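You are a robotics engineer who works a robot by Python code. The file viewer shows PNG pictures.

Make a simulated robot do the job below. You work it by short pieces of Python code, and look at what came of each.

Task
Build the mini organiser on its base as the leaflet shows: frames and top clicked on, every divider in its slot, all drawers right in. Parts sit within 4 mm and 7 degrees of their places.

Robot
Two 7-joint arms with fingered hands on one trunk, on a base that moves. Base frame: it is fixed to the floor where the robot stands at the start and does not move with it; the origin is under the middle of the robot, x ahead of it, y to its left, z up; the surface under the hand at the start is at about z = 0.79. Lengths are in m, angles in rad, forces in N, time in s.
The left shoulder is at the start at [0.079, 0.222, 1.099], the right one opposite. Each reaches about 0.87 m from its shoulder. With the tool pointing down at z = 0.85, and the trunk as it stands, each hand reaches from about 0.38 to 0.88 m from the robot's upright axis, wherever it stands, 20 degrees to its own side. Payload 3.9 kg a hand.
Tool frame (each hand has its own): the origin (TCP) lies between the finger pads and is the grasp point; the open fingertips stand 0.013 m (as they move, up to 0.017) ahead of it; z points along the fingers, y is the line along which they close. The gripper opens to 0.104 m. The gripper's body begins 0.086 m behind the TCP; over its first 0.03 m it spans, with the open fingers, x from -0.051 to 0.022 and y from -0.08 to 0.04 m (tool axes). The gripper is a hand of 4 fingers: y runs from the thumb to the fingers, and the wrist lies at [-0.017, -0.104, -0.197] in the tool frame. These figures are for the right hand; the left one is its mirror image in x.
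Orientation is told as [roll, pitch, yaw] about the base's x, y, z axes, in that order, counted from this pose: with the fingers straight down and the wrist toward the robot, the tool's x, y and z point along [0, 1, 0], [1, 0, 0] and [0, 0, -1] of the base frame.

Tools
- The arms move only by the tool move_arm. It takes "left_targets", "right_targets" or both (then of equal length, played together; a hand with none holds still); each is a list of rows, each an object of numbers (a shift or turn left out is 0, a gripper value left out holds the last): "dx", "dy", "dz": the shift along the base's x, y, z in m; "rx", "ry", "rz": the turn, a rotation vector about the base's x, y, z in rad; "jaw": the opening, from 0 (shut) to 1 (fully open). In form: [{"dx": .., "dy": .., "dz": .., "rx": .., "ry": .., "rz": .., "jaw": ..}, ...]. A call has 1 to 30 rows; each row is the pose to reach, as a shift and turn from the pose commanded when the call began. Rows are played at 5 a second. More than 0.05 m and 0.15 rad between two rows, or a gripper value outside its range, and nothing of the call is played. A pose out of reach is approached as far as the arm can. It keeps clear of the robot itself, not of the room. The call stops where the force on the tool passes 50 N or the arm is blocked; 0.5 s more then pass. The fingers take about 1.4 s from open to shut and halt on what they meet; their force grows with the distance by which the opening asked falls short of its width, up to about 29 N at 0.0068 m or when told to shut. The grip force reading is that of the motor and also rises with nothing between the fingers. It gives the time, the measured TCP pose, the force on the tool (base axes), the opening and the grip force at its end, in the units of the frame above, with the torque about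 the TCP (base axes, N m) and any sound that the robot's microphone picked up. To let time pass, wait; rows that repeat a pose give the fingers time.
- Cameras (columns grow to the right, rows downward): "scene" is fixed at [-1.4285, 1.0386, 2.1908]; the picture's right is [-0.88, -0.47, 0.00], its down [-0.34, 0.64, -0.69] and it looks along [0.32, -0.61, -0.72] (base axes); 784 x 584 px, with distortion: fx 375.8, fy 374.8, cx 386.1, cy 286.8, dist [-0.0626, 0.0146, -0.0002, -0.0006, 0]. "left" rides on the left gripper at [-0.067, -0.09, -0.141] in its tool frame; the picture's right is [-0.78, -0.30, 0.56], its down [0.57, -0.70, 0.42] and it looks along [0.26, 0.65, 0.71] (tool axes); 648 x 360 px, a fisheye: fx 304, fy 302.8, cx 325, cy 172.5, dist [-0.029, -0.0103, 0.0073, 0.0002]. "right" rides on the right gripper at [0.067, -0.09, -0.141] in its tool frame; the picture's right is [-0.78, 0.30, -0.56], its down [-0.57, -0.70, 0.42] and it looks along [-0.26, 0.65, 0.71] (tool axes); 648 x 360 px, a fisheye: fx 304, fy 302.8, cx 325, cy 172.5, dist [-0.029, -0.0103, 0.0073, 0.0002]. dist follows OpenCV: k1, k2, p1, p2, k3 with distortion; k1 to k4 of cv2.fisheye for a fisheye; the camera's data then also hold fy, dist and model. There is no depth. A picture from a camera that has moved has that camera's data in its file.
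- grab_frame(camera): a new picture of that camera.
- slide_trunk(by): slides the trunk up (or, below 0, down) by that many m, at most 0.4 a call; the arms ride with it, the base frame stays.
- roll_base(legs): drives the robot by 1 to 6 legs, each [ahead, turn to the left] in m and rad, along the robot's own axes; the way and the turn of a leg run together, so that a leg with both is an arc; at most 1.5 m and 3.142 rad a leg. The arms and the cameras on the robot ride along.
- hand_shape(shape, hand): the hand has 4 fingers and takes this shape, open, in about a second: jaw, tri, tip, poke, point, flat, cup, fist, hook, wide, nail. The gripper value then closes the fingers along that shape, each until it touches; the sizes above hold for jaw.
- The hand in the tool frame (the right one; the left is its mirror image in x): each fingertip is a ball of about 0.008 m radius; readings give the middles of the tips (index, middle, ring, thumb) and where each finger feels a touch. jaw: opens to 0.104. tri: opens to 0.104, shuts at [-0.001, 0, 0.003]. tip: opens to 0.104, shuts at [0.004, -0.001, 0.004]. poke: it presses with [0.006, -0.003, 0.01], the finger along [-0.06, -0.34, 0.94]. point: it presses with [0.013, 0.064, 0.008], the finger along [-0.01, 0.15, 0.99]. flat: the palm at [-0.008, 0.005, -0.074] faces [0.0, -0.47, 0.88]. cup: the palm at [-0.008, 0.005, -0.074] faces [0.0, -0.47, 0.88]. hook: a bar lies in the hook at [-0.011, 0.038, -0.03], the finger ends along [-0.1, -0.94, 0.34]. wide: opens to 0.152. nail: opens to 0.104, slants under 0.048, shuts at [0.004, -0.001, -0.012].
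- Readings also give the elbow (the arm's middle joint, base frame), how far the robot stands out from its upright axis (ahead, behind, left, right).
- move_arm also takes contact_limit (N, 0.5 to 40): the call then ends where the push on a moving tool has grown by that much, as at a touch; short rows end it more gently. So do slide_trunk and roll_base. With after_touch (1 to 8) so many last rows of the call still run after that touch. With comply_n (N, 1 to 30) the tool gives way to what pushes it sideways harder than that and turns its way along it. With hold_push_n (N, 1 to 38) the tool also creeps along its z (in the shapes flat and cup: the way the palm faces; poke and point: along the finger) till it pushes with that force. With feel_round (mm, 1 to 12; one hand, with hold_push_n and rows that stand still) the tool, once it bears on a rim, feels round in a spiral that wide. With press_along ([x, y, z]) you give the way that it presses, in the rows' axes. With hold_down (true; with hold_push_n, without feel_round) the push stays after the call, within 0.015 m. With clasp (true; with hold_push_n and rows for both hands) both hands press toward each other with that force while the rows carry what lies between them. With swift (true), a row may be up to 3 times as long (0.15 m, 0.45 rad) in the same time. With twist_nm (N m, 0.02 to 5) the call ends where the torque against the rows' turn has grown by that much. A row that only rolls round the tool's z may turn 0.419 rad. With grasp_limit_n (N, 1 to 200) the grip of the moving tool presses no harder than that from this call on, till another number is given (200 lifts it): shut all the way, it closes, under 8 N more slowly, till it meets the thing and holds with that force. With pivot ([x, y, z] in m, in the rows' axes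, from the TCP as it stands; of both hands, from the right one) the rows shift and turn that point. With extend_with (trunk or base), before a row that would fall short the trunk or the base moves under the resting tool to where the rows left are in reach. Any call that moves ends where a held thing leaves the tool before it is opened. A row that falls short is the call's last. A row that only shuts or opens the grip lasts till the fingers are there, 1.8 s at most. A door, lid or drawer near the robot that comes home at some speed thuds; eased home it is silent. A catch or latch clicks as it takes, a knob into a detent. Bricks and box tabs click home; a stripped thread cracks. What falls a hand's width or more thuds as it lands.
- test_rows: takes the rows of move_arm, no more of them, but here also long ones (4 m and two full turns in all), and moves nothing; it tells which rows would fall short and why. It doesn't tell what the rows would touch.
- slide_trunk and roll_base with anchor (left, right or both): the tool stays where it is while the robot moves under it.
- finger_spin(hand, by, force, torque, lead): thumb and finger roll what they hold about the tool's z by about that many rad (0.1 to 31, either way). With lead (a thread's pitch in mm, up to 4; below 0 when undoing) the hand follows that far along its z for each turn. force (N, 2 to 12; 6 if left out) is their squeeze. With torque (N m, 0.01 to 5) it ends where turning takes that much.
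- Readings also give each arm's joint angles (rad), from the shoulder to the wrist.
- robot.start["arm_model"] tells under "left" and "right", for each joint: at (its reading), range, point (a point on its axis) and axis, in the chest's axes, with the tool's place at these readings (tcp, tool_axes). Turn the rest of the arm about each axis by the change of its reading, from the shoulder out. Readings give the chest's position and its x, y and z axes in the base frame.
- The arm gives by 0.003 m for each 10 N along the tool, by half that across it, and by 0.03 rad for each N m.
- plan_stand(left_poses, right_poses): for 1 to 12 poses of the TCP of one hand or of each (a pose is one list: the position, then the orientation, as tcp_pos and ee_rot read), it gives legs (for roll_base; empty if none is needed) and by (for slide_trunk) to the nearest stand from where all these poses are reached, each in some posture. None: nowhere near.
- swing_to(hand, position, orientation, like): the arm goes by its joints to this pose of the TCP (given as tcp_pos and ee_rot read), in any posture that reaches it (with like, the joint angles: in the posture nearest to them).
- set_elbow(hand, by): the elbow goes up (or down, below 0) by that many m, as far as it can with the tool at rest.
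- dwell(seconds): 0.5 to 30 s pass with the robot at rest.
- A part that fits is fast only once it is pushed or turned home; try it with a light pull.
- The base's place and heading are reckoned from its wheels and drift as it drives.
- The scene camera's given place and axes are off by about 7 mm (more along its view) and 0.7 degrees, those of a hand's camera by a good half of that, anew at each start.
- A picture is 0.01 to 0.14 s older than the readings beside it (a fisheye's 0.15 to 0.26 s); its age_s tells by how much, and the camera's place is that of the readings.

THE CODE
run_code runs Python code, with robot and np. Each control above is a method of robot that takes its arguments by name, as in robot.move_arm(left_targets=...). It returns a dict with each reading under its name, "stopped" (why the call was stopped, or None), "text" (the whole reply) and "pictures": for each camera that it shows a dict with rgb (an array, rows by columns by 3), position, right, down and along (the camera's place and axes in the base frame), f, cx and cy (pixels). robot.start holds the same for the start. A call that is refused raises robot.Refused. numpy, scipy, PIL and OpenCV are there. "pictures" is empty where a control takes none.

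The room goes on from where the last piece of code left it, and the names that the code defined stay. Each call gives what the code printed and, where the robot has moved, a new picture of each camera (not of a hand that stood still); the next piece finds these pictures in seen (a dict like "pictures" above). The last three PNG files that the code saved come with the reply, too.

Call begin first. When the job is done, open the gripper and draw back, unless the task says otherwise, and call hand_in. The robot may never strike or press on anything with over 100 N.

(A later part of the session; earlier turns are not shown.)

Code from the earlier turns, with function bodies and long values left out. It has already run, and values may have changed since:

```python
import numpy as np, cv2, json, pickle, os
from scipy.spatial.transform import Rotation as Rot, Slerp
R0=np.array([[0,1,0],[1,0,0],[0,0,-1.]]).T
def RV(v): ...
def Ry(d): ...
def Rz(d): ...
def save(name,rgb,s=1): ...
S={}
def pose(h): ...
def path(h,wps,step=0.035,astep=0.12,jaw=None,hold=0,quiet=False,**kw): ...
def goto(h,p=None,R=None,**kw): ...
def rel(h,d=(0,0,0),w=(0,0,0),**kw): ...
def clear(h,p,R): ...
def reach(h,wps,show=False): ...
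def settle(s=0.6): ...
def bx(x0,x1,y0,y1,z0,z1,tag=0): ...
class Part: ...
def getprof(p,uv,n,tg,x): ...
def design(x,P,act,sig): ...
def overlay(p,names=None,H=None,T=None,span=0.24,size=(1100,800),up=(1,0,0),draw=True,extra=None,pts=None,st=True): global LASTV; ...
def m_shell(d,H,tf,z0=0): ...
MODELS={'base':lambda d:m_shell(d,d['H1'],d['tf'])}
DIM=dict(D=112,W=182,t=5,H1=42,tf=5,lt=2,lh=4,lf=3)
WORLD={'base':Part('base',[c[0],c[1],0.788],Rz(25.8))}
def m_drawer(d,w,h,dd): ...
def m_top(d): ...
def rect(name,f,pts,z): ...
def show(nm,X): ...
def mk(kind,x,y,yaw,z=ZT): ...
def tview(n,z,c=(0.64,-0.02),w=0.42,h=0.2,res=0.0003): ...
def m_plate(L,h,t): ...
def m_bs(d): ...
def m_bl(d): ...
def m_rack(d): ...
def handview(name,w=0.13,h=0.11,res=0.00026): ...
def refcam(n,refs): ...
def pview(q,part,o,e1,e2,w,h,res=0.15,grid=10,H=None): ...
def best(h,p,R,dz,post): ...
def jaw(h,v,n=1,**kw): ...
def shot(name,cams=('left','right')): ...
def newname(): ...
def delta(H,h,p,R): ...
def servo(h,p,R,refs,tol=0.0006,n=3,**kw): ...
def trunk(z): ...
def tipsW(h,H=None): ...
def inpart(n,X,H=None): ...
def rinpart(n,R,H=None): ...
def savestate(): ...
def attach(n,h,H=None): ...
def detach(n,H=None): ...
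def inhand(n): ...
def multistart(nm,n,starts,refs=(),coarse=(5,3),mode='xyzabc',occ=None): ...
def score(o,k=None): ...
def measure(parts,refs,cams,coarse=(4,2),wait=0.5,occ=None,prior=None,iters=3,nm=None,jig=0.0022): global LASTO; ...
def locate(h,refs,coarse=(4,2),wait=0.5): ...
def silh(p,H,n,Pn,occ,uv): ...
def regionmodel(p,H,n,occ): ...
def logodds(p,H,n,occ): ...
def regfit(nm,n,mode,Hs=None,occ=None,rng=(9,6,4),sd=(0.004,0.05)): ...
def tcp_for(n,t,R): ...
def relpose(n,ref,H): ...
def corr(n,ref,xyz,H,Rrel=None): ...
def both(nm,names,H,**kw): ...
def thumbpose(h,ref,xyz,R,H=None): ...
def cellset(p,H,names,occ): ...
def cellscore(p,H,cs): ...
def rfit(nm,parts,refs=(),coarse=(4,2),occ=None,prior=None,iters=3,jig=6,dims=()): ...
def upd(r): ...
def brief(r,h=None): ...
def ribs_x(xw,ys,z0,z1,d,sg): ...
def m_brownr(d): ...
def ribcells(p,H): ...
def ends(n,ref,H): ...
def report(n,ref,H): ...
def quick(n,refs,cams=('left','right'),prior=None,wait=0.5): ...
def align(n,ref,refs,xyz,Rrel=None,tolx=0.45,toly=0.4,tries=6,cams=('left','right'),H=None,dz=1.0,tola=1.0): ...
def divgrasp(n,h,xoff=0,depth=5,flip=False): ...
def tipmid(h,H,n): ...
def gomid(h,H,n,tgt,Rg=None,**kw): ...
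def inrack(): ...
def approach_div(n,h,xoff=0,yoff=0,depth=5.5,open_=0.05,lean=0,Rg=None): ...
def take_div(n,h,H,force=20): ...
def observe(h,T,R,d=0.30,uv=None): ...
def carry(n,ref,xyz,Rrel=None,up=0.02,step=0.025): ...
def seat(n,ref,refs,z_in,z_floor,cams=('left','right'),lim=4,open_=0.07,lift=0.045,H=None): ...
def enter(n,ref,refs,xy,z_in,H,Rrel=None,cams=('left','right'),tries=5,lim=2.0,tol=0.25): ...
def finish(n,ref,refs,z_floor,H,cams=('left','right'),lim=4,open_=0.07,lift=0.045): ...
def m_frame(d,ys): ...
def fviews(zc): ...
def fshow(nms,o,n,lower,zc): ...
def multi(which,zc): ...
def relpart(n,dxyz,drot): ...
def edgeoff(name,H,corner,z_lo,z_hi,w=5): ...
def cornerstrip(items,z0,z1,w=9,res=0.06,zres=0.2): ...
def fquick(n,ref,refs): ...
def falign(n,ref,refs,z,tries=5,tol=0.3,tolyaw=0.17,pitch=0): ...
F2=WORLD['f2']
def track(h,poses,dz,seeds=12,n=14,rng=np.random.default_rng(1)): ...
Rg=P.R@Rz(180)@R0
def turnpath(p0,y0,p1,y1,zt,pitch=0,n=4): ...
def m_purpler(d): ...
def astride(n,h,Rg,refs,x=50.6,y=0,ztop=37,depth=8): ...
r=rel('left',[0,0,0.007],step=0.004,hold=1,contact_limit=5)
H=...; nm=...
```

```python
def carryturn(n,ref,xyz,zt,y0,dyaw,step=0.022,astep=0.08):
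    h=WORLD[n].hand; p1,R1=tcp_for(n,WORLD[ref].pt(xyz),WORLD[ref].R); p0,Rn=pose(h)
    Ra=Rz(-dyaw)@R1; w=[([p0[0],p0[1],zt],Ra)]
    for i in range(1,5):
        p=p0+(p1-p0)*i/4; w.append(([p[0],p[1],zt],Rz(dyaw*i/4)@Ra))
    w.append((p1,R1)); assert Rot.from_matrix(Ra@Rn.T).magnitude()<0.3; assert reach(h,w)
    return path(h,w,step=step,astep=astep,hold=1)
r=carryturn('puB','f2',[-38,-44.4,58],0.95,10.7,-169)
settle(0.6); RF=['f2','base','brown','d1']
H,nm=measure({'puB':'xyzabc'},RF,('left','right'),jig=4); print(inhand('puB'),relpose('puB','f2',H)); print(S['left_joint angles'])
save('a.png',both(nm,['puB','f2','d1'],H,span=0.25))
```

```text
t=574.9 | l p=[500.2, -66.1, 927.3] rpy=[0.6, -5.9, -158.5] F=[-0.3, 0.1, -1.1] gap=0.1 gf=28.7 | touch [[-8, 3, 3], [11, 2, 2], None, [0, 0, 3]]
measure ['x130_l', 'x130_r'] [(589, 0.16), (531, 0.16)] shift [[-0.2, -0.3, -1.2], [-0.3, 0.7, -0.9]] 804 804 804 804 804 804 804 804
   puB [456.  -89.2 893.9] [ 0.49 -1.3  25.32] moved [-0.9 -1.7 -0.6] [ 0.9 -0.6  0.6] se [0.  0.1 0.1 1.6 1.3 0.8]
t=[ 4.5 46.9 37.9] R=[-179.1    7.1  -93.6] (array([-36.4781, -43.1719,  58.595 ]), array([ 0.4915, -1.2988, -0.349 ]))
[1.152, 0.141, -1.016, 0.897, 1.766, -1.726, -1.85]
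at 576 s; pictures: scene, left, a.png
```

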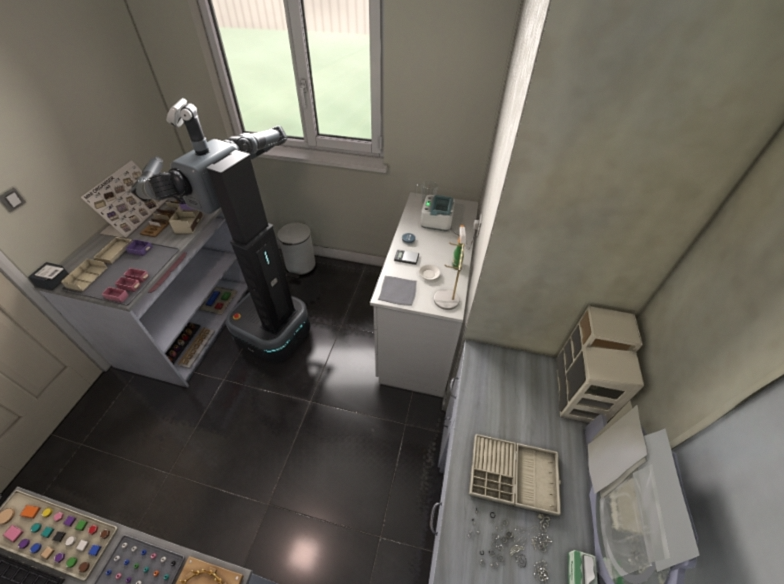

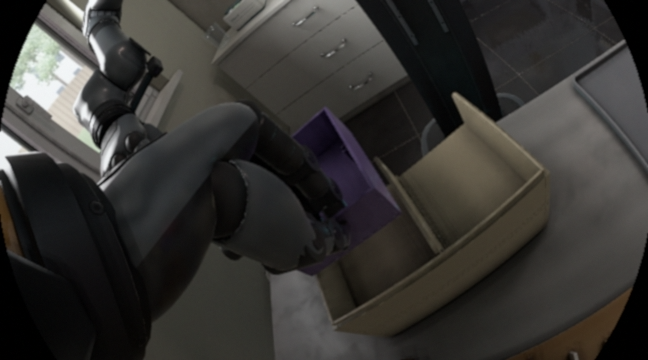

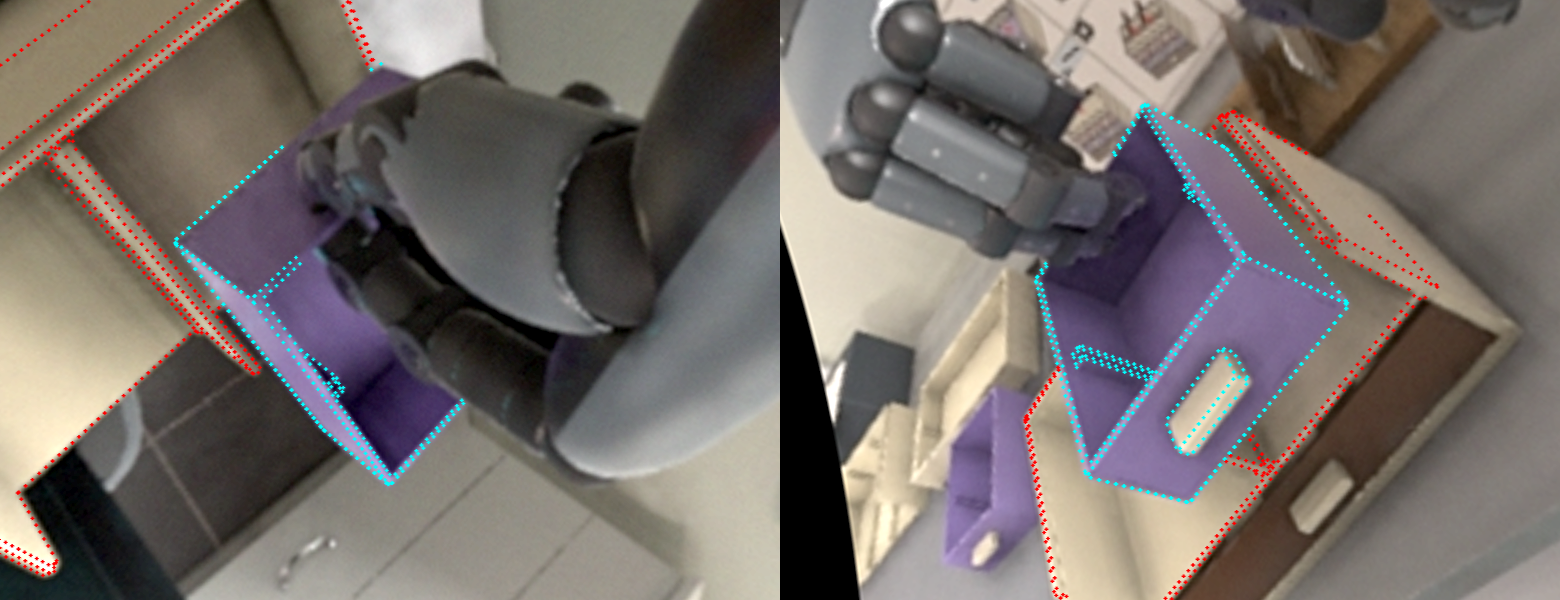

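```python
def dq(n,ref,refs,cams=('left','right')):
    H,nm=quick(n,refs,cams); t,a=relpose(n,ref,H); print('  rel',np.round(t,1),np.round(a,2),'F',S[WORLD[n].hand+'_ft_force']); return H,nm,t,a
def dlower(n,ref,refs,x,y,zs,H,tol=0.6,lim=2.0,pitch=0.5):
    h=WORLD[n].hand; Rr=Ry(pitch); t,a=relpose(n,ref,H); nm=None
    for z in zs:
        for i in range(4):
            yb=t[1]+np.radians(a[2])*52; yf=t[1]+np.radians(a[2])*(-55-t[0])
            if max(abs(yb-y),abs(yf-y))<tol and abs(t[0]-x)<2 and abs(a[0])<1 and abs(a[1]-pitch)<1.2: break
            d,w=corr(n,ref,[x,y,t[2]],H,Rr); assert np.linalg.norm(d)<0.008
            rel(h,d*0.85,w*0.85,hold=1,quiet=True,contact_limit=3); H,nm,t,a=dq(n,ref,refs)
        r=rel(h,[0,0,(z-t[2])*1e-3],step=0.004,contact_limit=lim,hold=1,quiet=True); H,nm,t,a=dq(n,ref,refs)
        if r['stopped'] or abs(t[2]-z)>2.5 or abs(a[0])>2.5 or abs(a[1]-pitch)>3: print('CHECK'); return False,H,nm
    return True,H,nm
ok,H,nm=dlower('puB','f2',RF,-38,-44.4,[38,16,9.5],H)
save('a.png',both(nm,['puB','f2','d1'],H,span=0.25))
```

```text
x131_l [0.17, 0.17] t=[ 4.2 46.8 38. ] R=[-179.1    7.1  -93.2]  rel [-38.2 -44.1  59. ] [-0.09  0.43 -0.72] F [-0.3, -1.1, -0.2]
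t=578.8 | STOP: stopped in row 5 (left hand): the force on the tool changed by as much as was asked; the commanded pose now li | l p=[502.0, -67.0, 916.0] rpy=[1.4, -7.7, -158.5] F=[0.3, -0.5, 0.3] gap=0.1 gf=29.4 | touch [[-8, 3, 3], [11, 2, 3], None, [0, 0, 3]]
x132_l [0.18, 0.16] t=[ 5.5 46.7 38. ] R=[178.8   7.3 -93.4]  rel [-37.6 -46.1  48.4] [-2.34  0.27 -0.45] F [-0.5, 0.3, 0.5]
CHECK
at 579 s; pictures: scene, left, a.png
```

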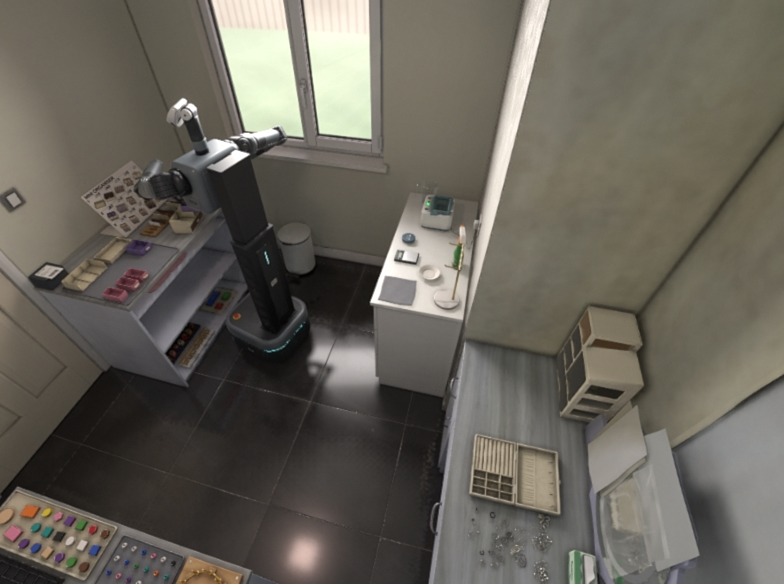

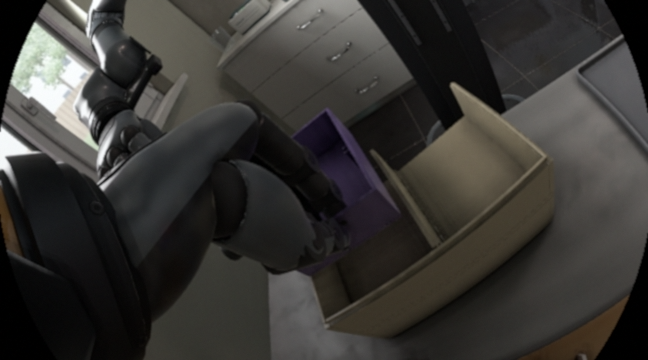

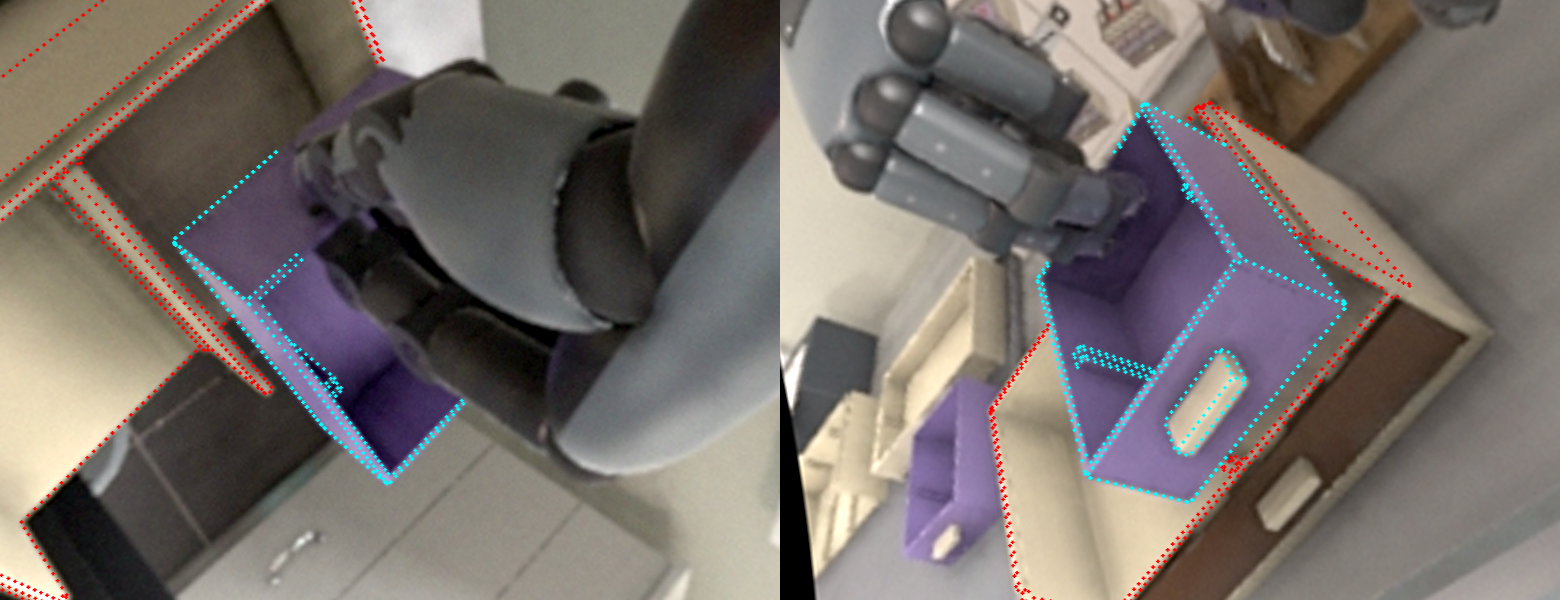

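```python
rel('left',[0,0,0.006],hold=1,quiet=True); H,nm,t,a=dq('puB','f2',RF)
ok,H,nm=dlower('puB','f2',RF,-38,-43.0,[38,17],H)
if ok: ok,H,nm=dlower('puB','f2',RF,-38,-44.3,[9.5],H,tol=0.5)
save('a.png',both(nm,['puB','f2','d1'],H,span=0.25))
```

```text
x133_l [0.18, 0.16] t=[ 4.6 46.7 38.1] R=[-179.8    7.2  -93.2]  rel [-37.7 -44.6  53.5] [-0.7   0.33 -0.68] F [0.4, 0.6, -0.6]
x134_l [0.18, 0.15] t=[ 4.5 46.7 38.1] R=[-179.6    7.2  -93.2]  rel [-38.2 -42.9  53.5] [-0.12  0.29 -0.13] F [-0.1, 0.0, 0.1]
x135_l [0.19, 0.17] t=[ 4.5 46.8 38.3] R=[-179.3    7.1  -93.3]  rel [-38.  -43.7  38.5] [ 0.11  0.43 -0.04] F [-0.2, -1.0, -0.7]
x136_l [0.18, 0.16] t=[ 4.5 46.9 38.3] R=[-179.4    7.1  -93.3]  rel [-38.1 -43.7  38.5] [ 0.04  0.44 -0.02] F [0.6, -1.0, -0.7]
x137_l [0.18, 0.16] t=[ 4.4 46.8 38.2] R=[-179.3    7.2  -93.3]  rel [-37.9 -41.9  38.2] [ 0.15  0.32 -0.06] F [-0.2, 0.6, -0.6]
x138_l [0.19, 0.17] t=[ 4.5 46.7 38.2] R=[-179.4    7.2  -93.3]  rel [-38.1 -43.2  38.9] [ 0.15  0.86 -0.04] F [-0.8, -0.4, -0.2]
x139_l [0.18, 0.15] t=[ 4.5 47.  38.5] R=[-179.4    7.1  -93.5]  rel [-38.9 -43.3  16.8] [0.2  0.87 0.08] F [0.0, 0.3, -0.8]
x140_l [0.18, 0.15] t=[ 4.3 47.  38.5] R=[-179.2    7.2  -93.5]  rel [-38.2 -44.1  16.5] [-0.05  0.21  0.13] F [-0.2, 0.5, -0.6]
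x141_l [0.19, 0.13] t=[ 4.7 47.4 38.8] R=[-179.4    7.   -93.5]  rel [-38.  -44.7   9.2] [-0.38  0.39  0.17] F [0.1, -0.4, -0.7]
at 592 s; pictures: scene, left, a.png
```

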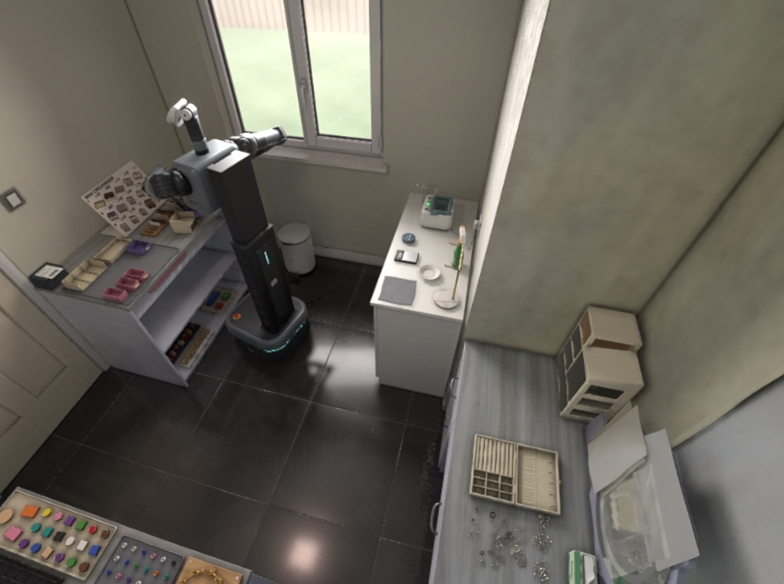

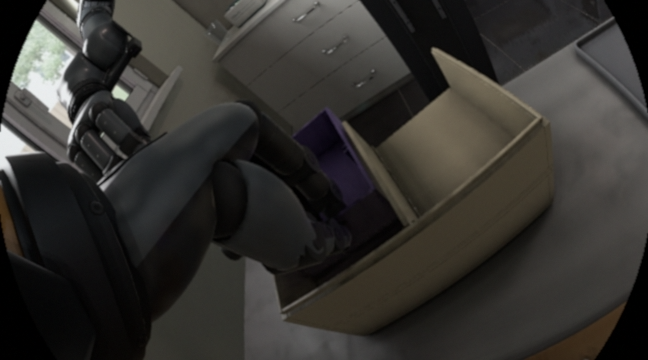

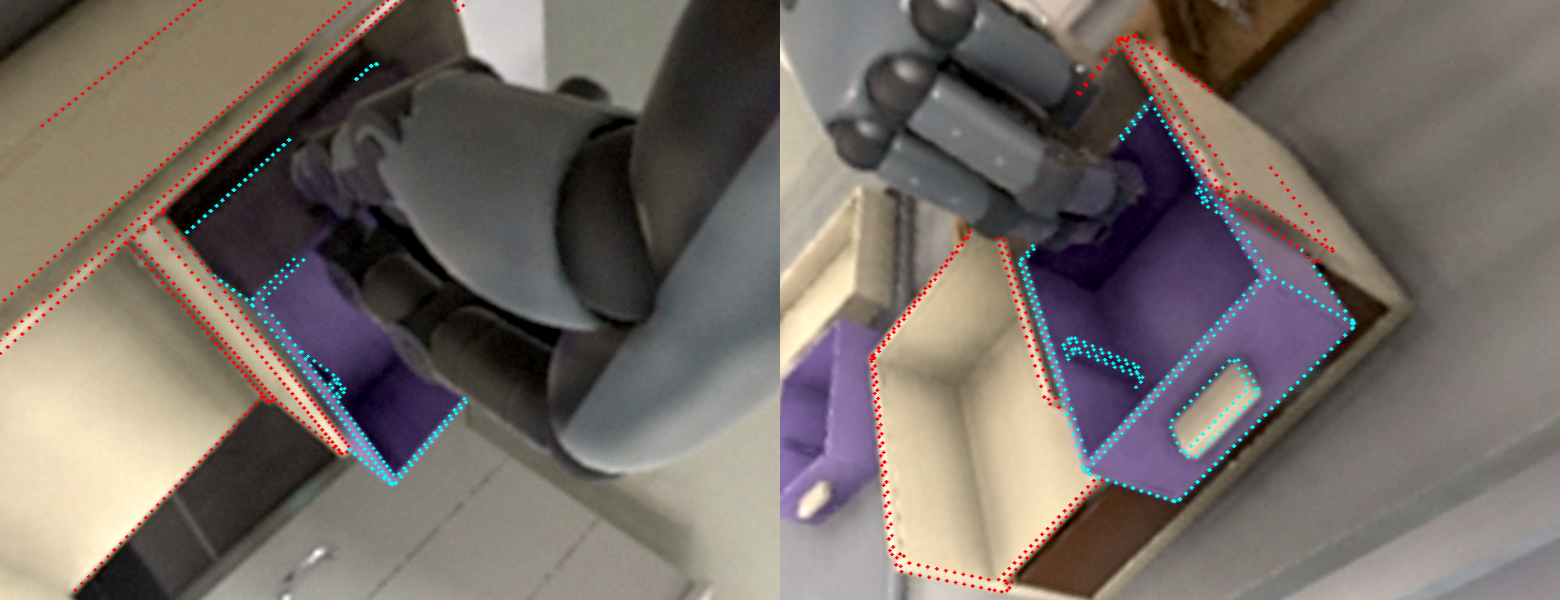

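```python
r=rel('left',[0,0,-0.0035],step=0.002,contact_limit=2,hold=1); H,nm,t,a=dq('puB','f2',RF)
assert t[2]<8.3
detach('puB',H); r=jaw('left',0.1,3); brief(r,'left')
r=rel('left',[0,0,0.035],step=0.008,hold=1,contact_limit=2.5)
WORLD['puB']=Part('purpler',F2.pt([t[0],t[1],7.2]),F2.R)
H,nm=measure({'puB':'xyzc'},RF,('left','right'),jig=2); print(relpose('puB','f2',H))
save('a.png',both(nm,['puB','f2','d1'],H,span=0.25)); savestate()
```

```text
t=593.1 | STOP: stopped in row 3 (left hand): the force on the tool changed by as much as was asked; the commanded pose now li | l p=[502.0, -66.4, 875.3] rpy=[1.3, -7.6, -158.0] F=[-0.6, 1.3, 0.4] gap=0.1 gf=29.0 | touch [[-8, 2, 3], [11, 0, 3], None, [0, -1, 3]]
x142_l [0.18, 0.14] t=[ 4.3 47.6 38.8] R=[-179.     6.7  -93.2]  rel [-37.1 -44.2   7.4] [ 0.12  0.66 -0.16] F [0.4, 0.2, 0.0]
t=595.2 | l p=[500.2, -66.1, 875.1] rpy=[1.3, -7.6, -158.1] F=[-0.03, -0.04, 0.47] gap=8.8 gf=0.1
t=597.1 | l p=[501.4, -65.4, 910.7] rpy=[1.3, -7.6, -157.8] F=[-0.6, 0.2, -0.2] gap=8.8 gf=0.1
measure ['x143_l', 'x143_r'] [(522, 0.18), (424, 0.15)] shift [[-0.8, -0.8, -1.2], [0.1, -0.3, -1.1]] 715 715 715 715 715 715
   puB [456.  -90.3 842.2] [ 0.    0.   25.35] moved [ 0.1  0.1 -0.3] [ 0.   0.  -0.3] se [0.1 0.1 0.1 0.  0.  1.4]
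(array([-36.9231, -44.1308,   6.8606]), array([ 0.    ,  0.    , -0.3211]))
at 598 s; pictures: scene, left, a.png
```

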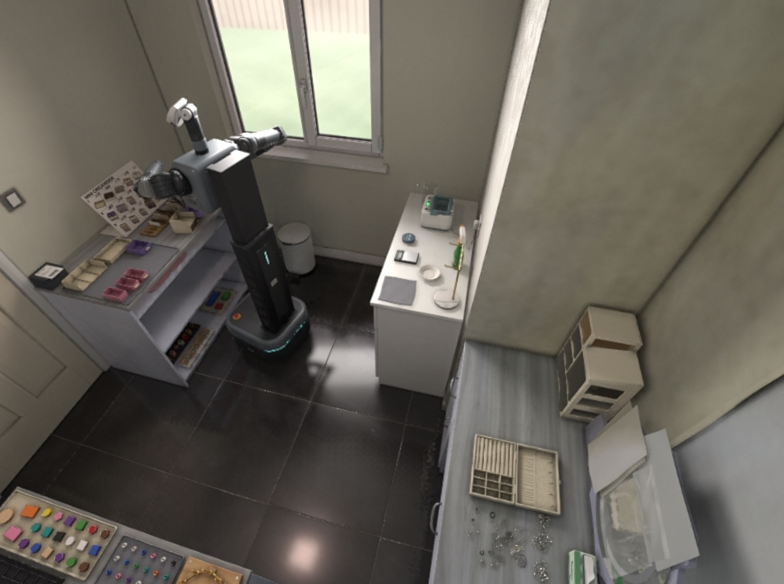

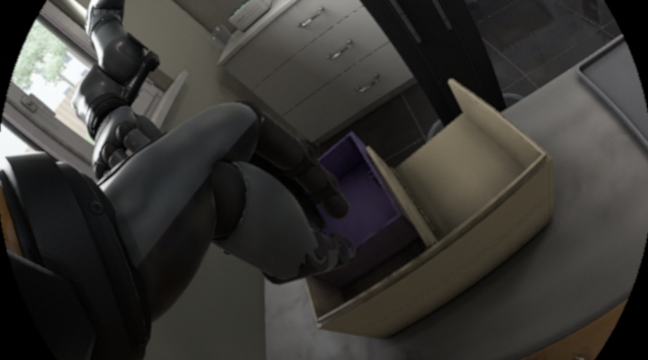

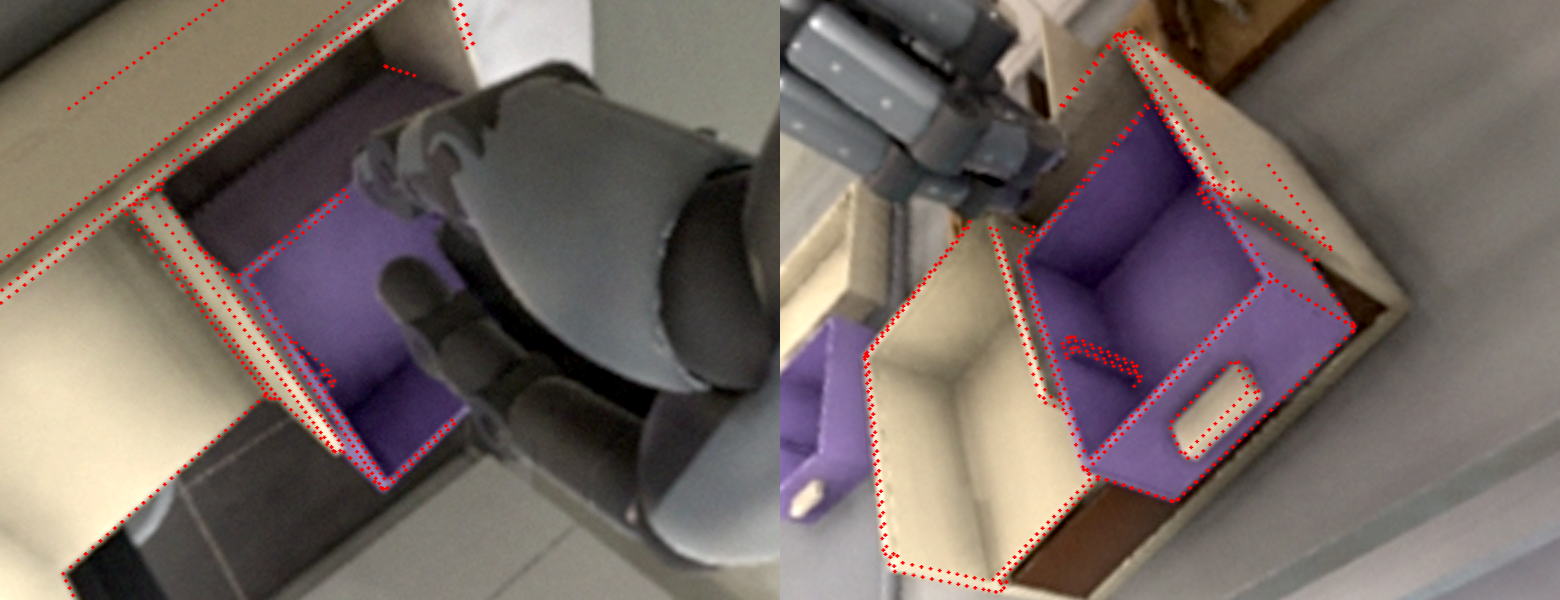

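```python
def fmid(h,H,n): 
    T=inpart(n,tipsW(h,H)); return (T[0]+T[1])/2
def gof(h,H,n,tgt,Rg=None,**kw):
    m=fmid(h,H,n); d=WORLD[n].R@(np.array(tgt)-m)*1e-3
    w=np.zeros(3) if Rg is None else Rot.from_matrix(Rg@H[h][1].T).as_rotvec()
    if Rg is not None:
        o=(tipsW(h,H)[:2].mean(0)-H[h][0]); d=d-(RV(w)@o-o)
    return rel(h,d,w,hold=1,**kw)
def look2(n,ref,refs,mode='xyc',cams=('left','right')):
    H,nm=measure({n:mode},refs,cams,jig=0); t,a=relpose(n,ref,H); print('   in',ref,np.round(t,1),np.round(a,2),'fingers',np.round(fmid('left',H,n),1)); return H,nm,t
def pushprep(n,ref,refs,H,h='left'):
    Rg=WORLD[ref].R@Rz(180)@R0; xh=-51.75-12-8
    jaw(h,0.42,3); H={h:pose(h)}
    pg=WORLD[n].pt([xh-6+30,0,26]); assert reach(h,[(pg+[0,0,0.04],Rg),(pg,Rg),(pg+WORLD[ref].R[:,0]*0.042,Rg)])
    gof(h,H,n,[xh-6,0,62],Rg,step=0.02,quiet=True); settle(0.5); H,nm,t=look2(n,ref,refs)
    r=gof(h,H,n,[xh-5,0,24.3],Rg,step=0.006,contact_limit=2); H,nm,t=look2(n,ref,refs)
    return H,nm,t
H,nm,t=pushprep('puB','f2',RF,H)
save('a.png',both(nm,['puB','f2','d1'],H,span=0.2))
```

```text
measure ['x144_l', 'x144_r'] [(327, 0.16), (300, 0.16)] shift [[0.2, 0.0, -1.1], [-0.2, -0.0, -0.6]] 485 485 485 485
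   puB [456.  -90.4 842.2] [ 0.    0.   25.26] moved [-0.  -0.2  0. ] [ 0.   0.  -0.1] se [0.1 0.1 0.  0.  0.  1.2]
   in f2 [-37.  -44.3   6.9] [ 0.    0.   -0.41] fingers [-77.1  -0.7  61.7]
t=603.5 | l p=[412.4, -110.4, 870.5] rpy=[-0.1, 0.1, -154.5] F=[-0.4, -0.2, -0.2] gap=43.7 gf=0.1
measure ['x145_l', 'x145_r'] [(410, 0.2), (210, 0.15)] shift [[-1.0, 0.1, -0.6], [-0.2, 0.0, -0.6]] 435 435 435 435
   puB [456.1 -90.3 842.2] [ 0.    0.   25.18] moved [0.1 0.2 0. ] [ 0.   0.  -0.1] se [0.1 0.1 0.  0.  0.  1.2]
   in f2 [-36.9 -44.2   6.9] [ 0.    0.   -0.49] fingers [-77.7  -0.6  24.5]
at 604 s; pictures: scene, left, a.png
```

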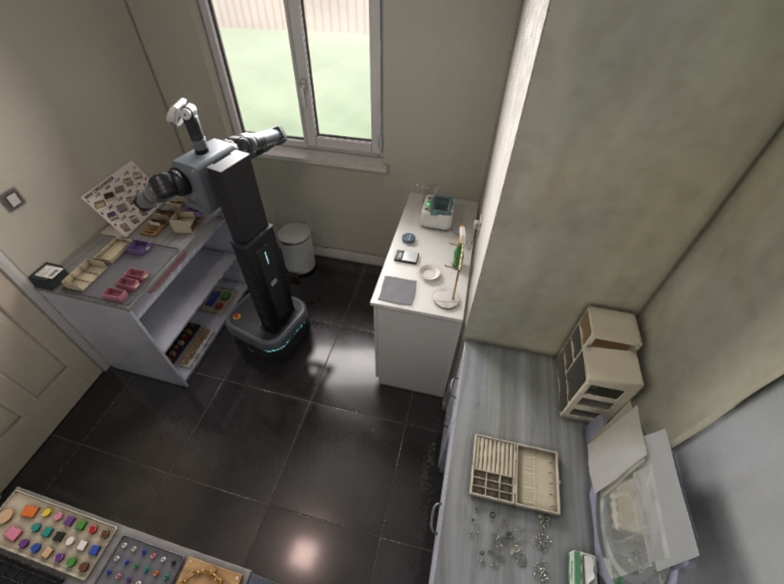

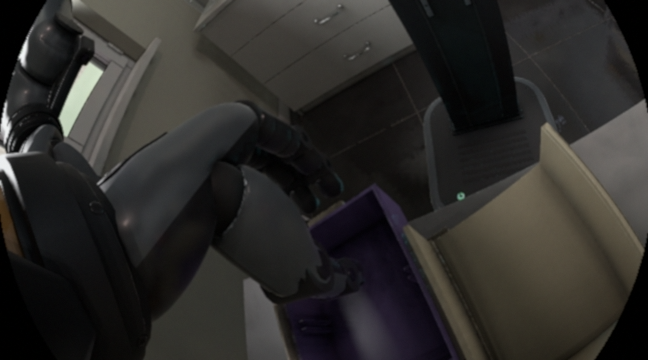

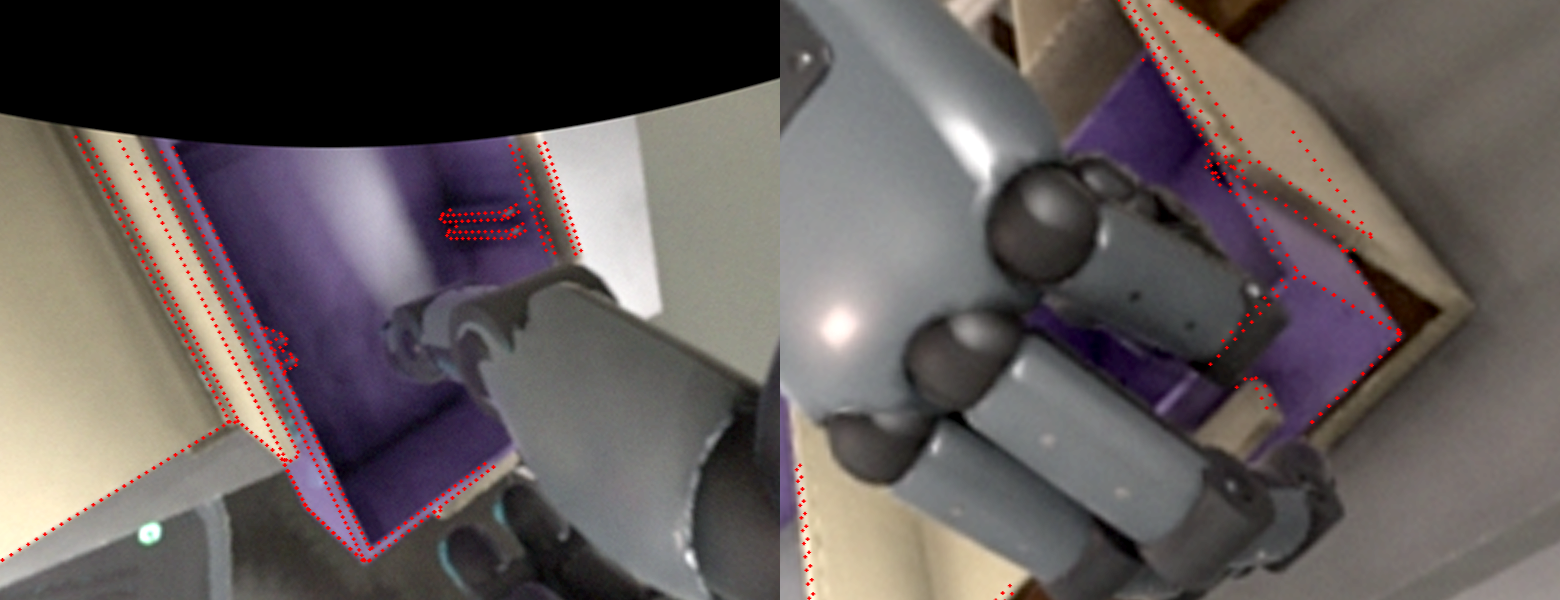

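```python
def pushto(n,ref,refs,H,xt,yt=None,h='left',lim=2.5,step=0.004):
    t,a=relpose(n,ref,H); m=fmid(h,H,n); gap=max(0,(-71.75-m[0])); yt=t[1] if yt is None else yt
    fw=inpart(ref,tipsW(h,H)[:2].mean(0))
    d=WORLD[ref].R@np.array([xt-t[0]+gap,(yt-fw[1])*0.7,(24.3-m[2])*0.7])*1e-3; p0=pose(h)[0]
    r=rel(h,d,step=step,contact_limit=lim,hold=1); mv=(pose(h)[0]-p0)@WORLD[ref].R[:,0]-gap*1e-3
    if mv>0: WORLD[n].t=WORLD[n].t+WORLD[ref].R[:,0]*mv
    return look2(n,ref,refs)+(r,)
H,nm,t,r=pushto('puB','f2',RF,H,-7,-44.3)
save('a.png',both(nm,['puB','f2','d1'],H,span=0.2))
```

```text
t=606.2 | l p=[443.3, -94.4, 869.5] rpy=[0.1, 0.1, -154.4] F=[0.4, -0.1, 0.2] gap=43.7 gf=0.0
measure ['x146_l', 'x146_r'] [(514, 0.19), (249, 0.16)] shift [[-0.3, -0.0, -0.7], [-0.5, 0.4, -0.5]] 620 620 620 620
   puB [482.5 -77.8 842.2] [ 0.    0.   25.05] moved [0.6 0.  0. ] [ 0.   0.  -0.1] se [0.1 0.1 0.  0.  0.  1.2]
   in f2 [ -7.7 -44.4   6.9] [ 0.    0.   -0.62] fingers [-71.6  -0.2  23.6]
at 607 s; pictures: scene, left, a.png
```

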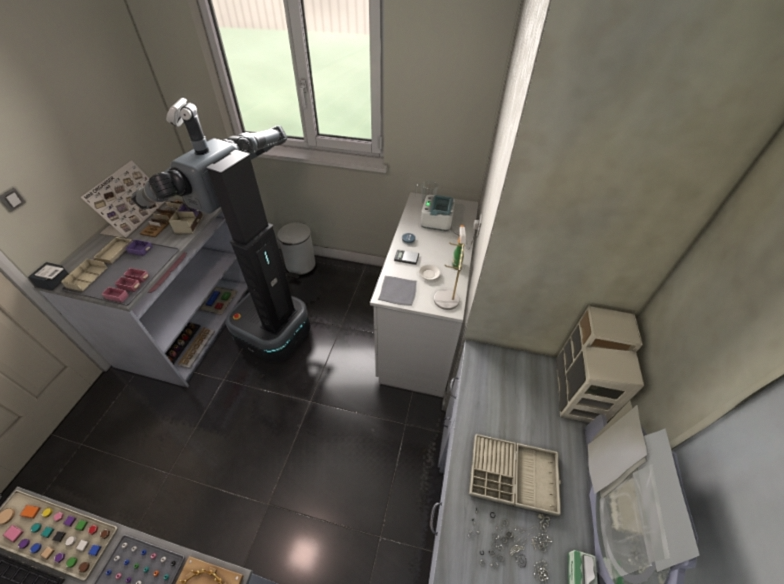

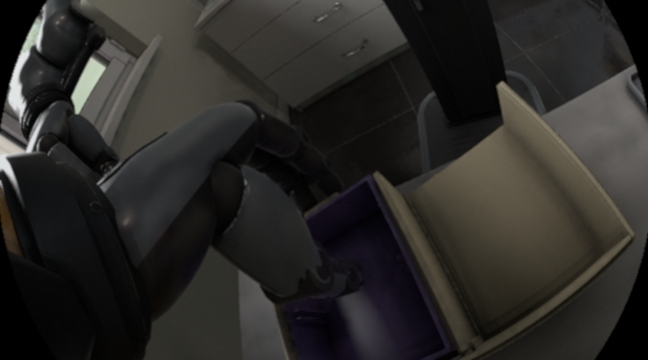

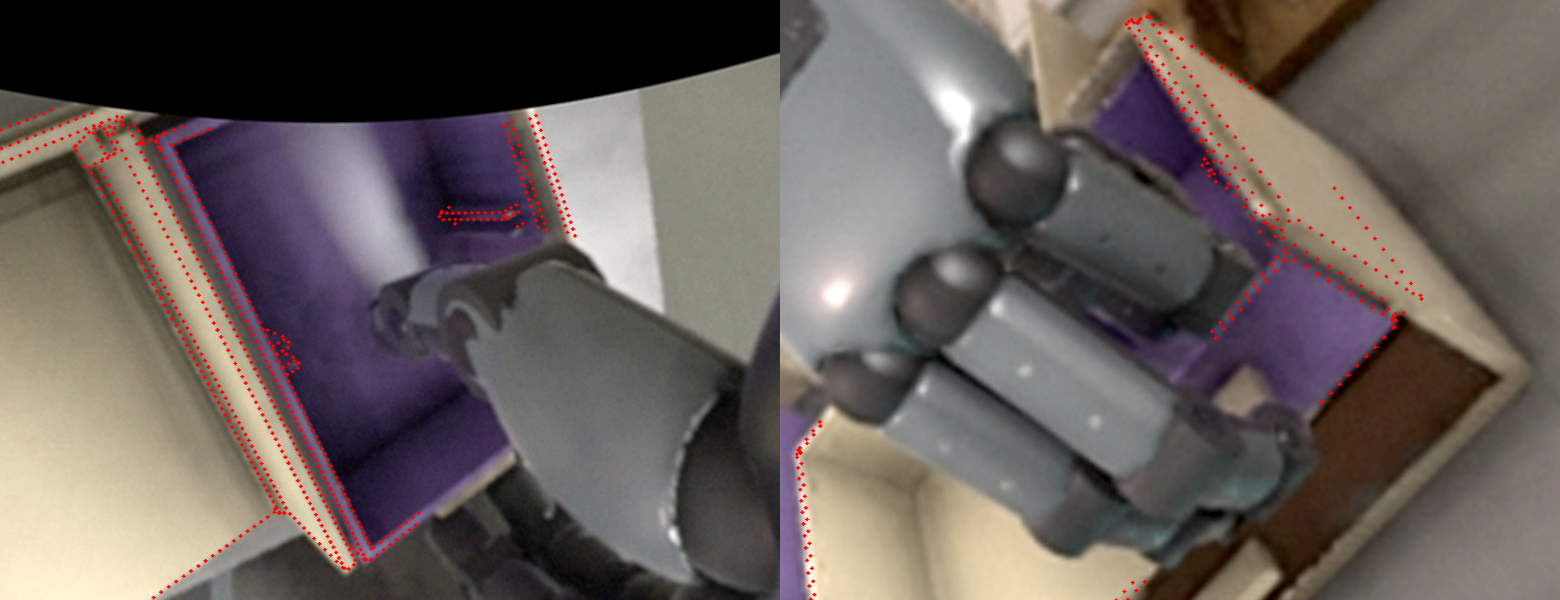

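```python
H,nm,t,r=pushto('puB','f2',RF,H,-1.2,-44.3,lim=2.0,step=0.0015)
if t[0]<-2.8: H,nm,t,r=pushto('puB','f2',RF,H,-1.0,-44.3,lim=2.0,step=0.001)
rel('left',-F2.R[:,0]*0.006,step=0.004,quiet=True); r=rel('left',[0,0,0.06],step=0.012,hold=1,contact_limit=2.5)
H,nm=measure({'puB':'xyzc'},RF,('left','right'),jig=2); print(relpose('puB','f2',H))
save('a.png',both(nm,['puB','f2','d1'],H,span=0.22)); savestate()
```

```text
t=608.5 | l p=[450.4, -91.2, 871.2] rpy=[-0.1, 0.1, -154.4] F=[-2.1, -2.1, 0.1] gap=45.1 gf=0.1 | touch [[-10, 25, 4], [11, 24, 4], None, None]
measure ['x147_l', 'x147_r'] [(526, 0.18), (245, 0.16)] shift [[-1.0, -0.8, -0.4], [-0.6, -0.1, -0.6]] 600 555 600 600
   puB [487.4 -75.7 842.2] [ 0.    0.   25.46] moved [-2.1 -1.3  0. ] [0.  0.  0.4] se [0.1 0.1 0.  0.  0.  1.4]
   in f2 [ -2.4 -44.6   6.9] [ 0.    0.   -0.21] fingers [-70.9   0.6  24.2]
t=612.5 | l p=[445.6, -92.8, 931.9] rpy=[-0.1, 0.1, -154.5] F=[0.6, -0.1, 0.7] gap=43.4 gf=0.0
measure ['x148_l', 'x148_r'] [(258, 0.13), (323, 0.18)] shift [[-1.6, -0.3, -1.2], [-0.6, 0.0, -0.9]] 651 612 653 612 653 612
   puB [487.5 -75.7 842.4] [ 0.    0.   25.41] moved [0.1 0.1 0.3] [ 0.   0.  -0.1] se [0.1 0.1 0.1 0.  0.  1.5]
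(array([ -2.2589, -44.5751,   7.1375]), array([ 0.    ,  0.    , -0.2597]))
at 613 s; pictures: scene, left, a.png
```

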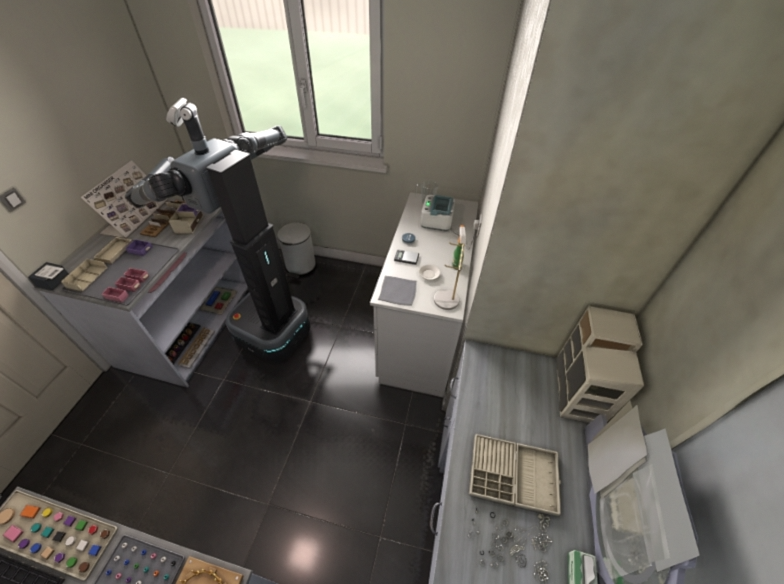

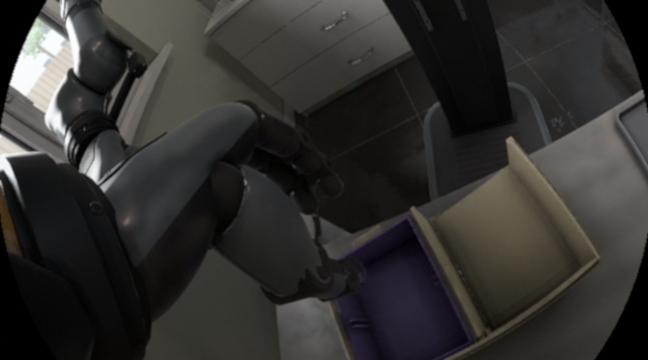

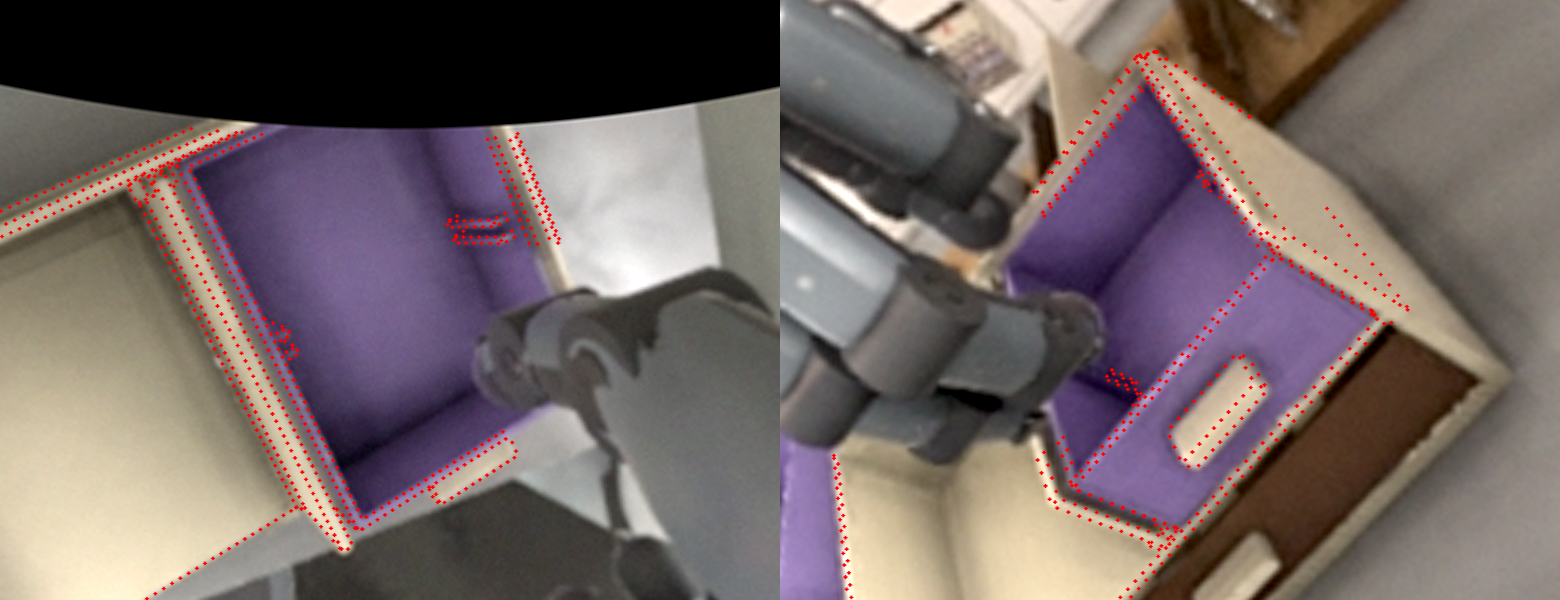

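```python
rel('right',[0.04,-0.06,0.09],quiet=True); rel('left',[0.02,0.05,0.10],quiet=True,jaw=0.08); trunk(0.11)
P=WORLD['puA']; Rg=P.R@Rz(180)@R0; pg=P.pt([50.6,0,33])
print(clear('left',pg+[0,0,0.1],Rg),S['left_joint angles'])
wps=[(pg+[-0.03,-0.1,0.115],Rg),(pg+[0,0,0.07],Rg)]
ok=reach('left',wps+[(pg,Rg)],show=True)
if ok:
    path('left',wps,hold=1); print(S['left_joint angles'])
    H,nm=astride('puA','left',Rg,['puA','top'],depth=7)
    save('a.png',overlay(nm,['puA','top'],H=H,span=0.22,size=(900,700)))
```

```text
trunk [0.0001, -0.0, 1.2061] None
(np.float64(0.09426042856661955), np.float64(0.9153)) [1.159, 0.469, -0.991, 1.527, 1.873, -1.681, -1.433]
every row is in reach
left 
t=620.1 | l p=[582.9, 282.0, 895.9] rpy=[-0.1, 0.1, -166.6] F=[1.2, -0.3, 0.1] gap=9.3 gf=0.1
[1.23, 0.757, -1.237, 0.932, 1.89, -1.922, -2.463]
locate x149_l 493 rms 0.17 shift [ 0.8 -2.4  0.9] [ 0.05 -0.14  0.12] 408 408
locate x150_l 491 rms 0.19 shift [-0.2 -1.7  0.3] [ 0.11 -0.17 -0.13] 412 412
  mid [49.7798  0.1437 49.0079] gap 0.0093
t=625.3 | l p=[583.3, 284.5, 828.4] rpy=[-0.2, -0.1, -166.3] F=[1.0, 0.0, 0.0] gap=9.3 gf=0.0
locate x151_l 488 rms 0.20 shift [ 0.1 -1.2  0.8] [ 0.09 -0.25 -0.05] 398 398
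  mid [51.572   0.7654 31.4943] [  -0.0875    0.2063 -179.9088]
at 626 s; pictures: scene, right, left, a.png
```

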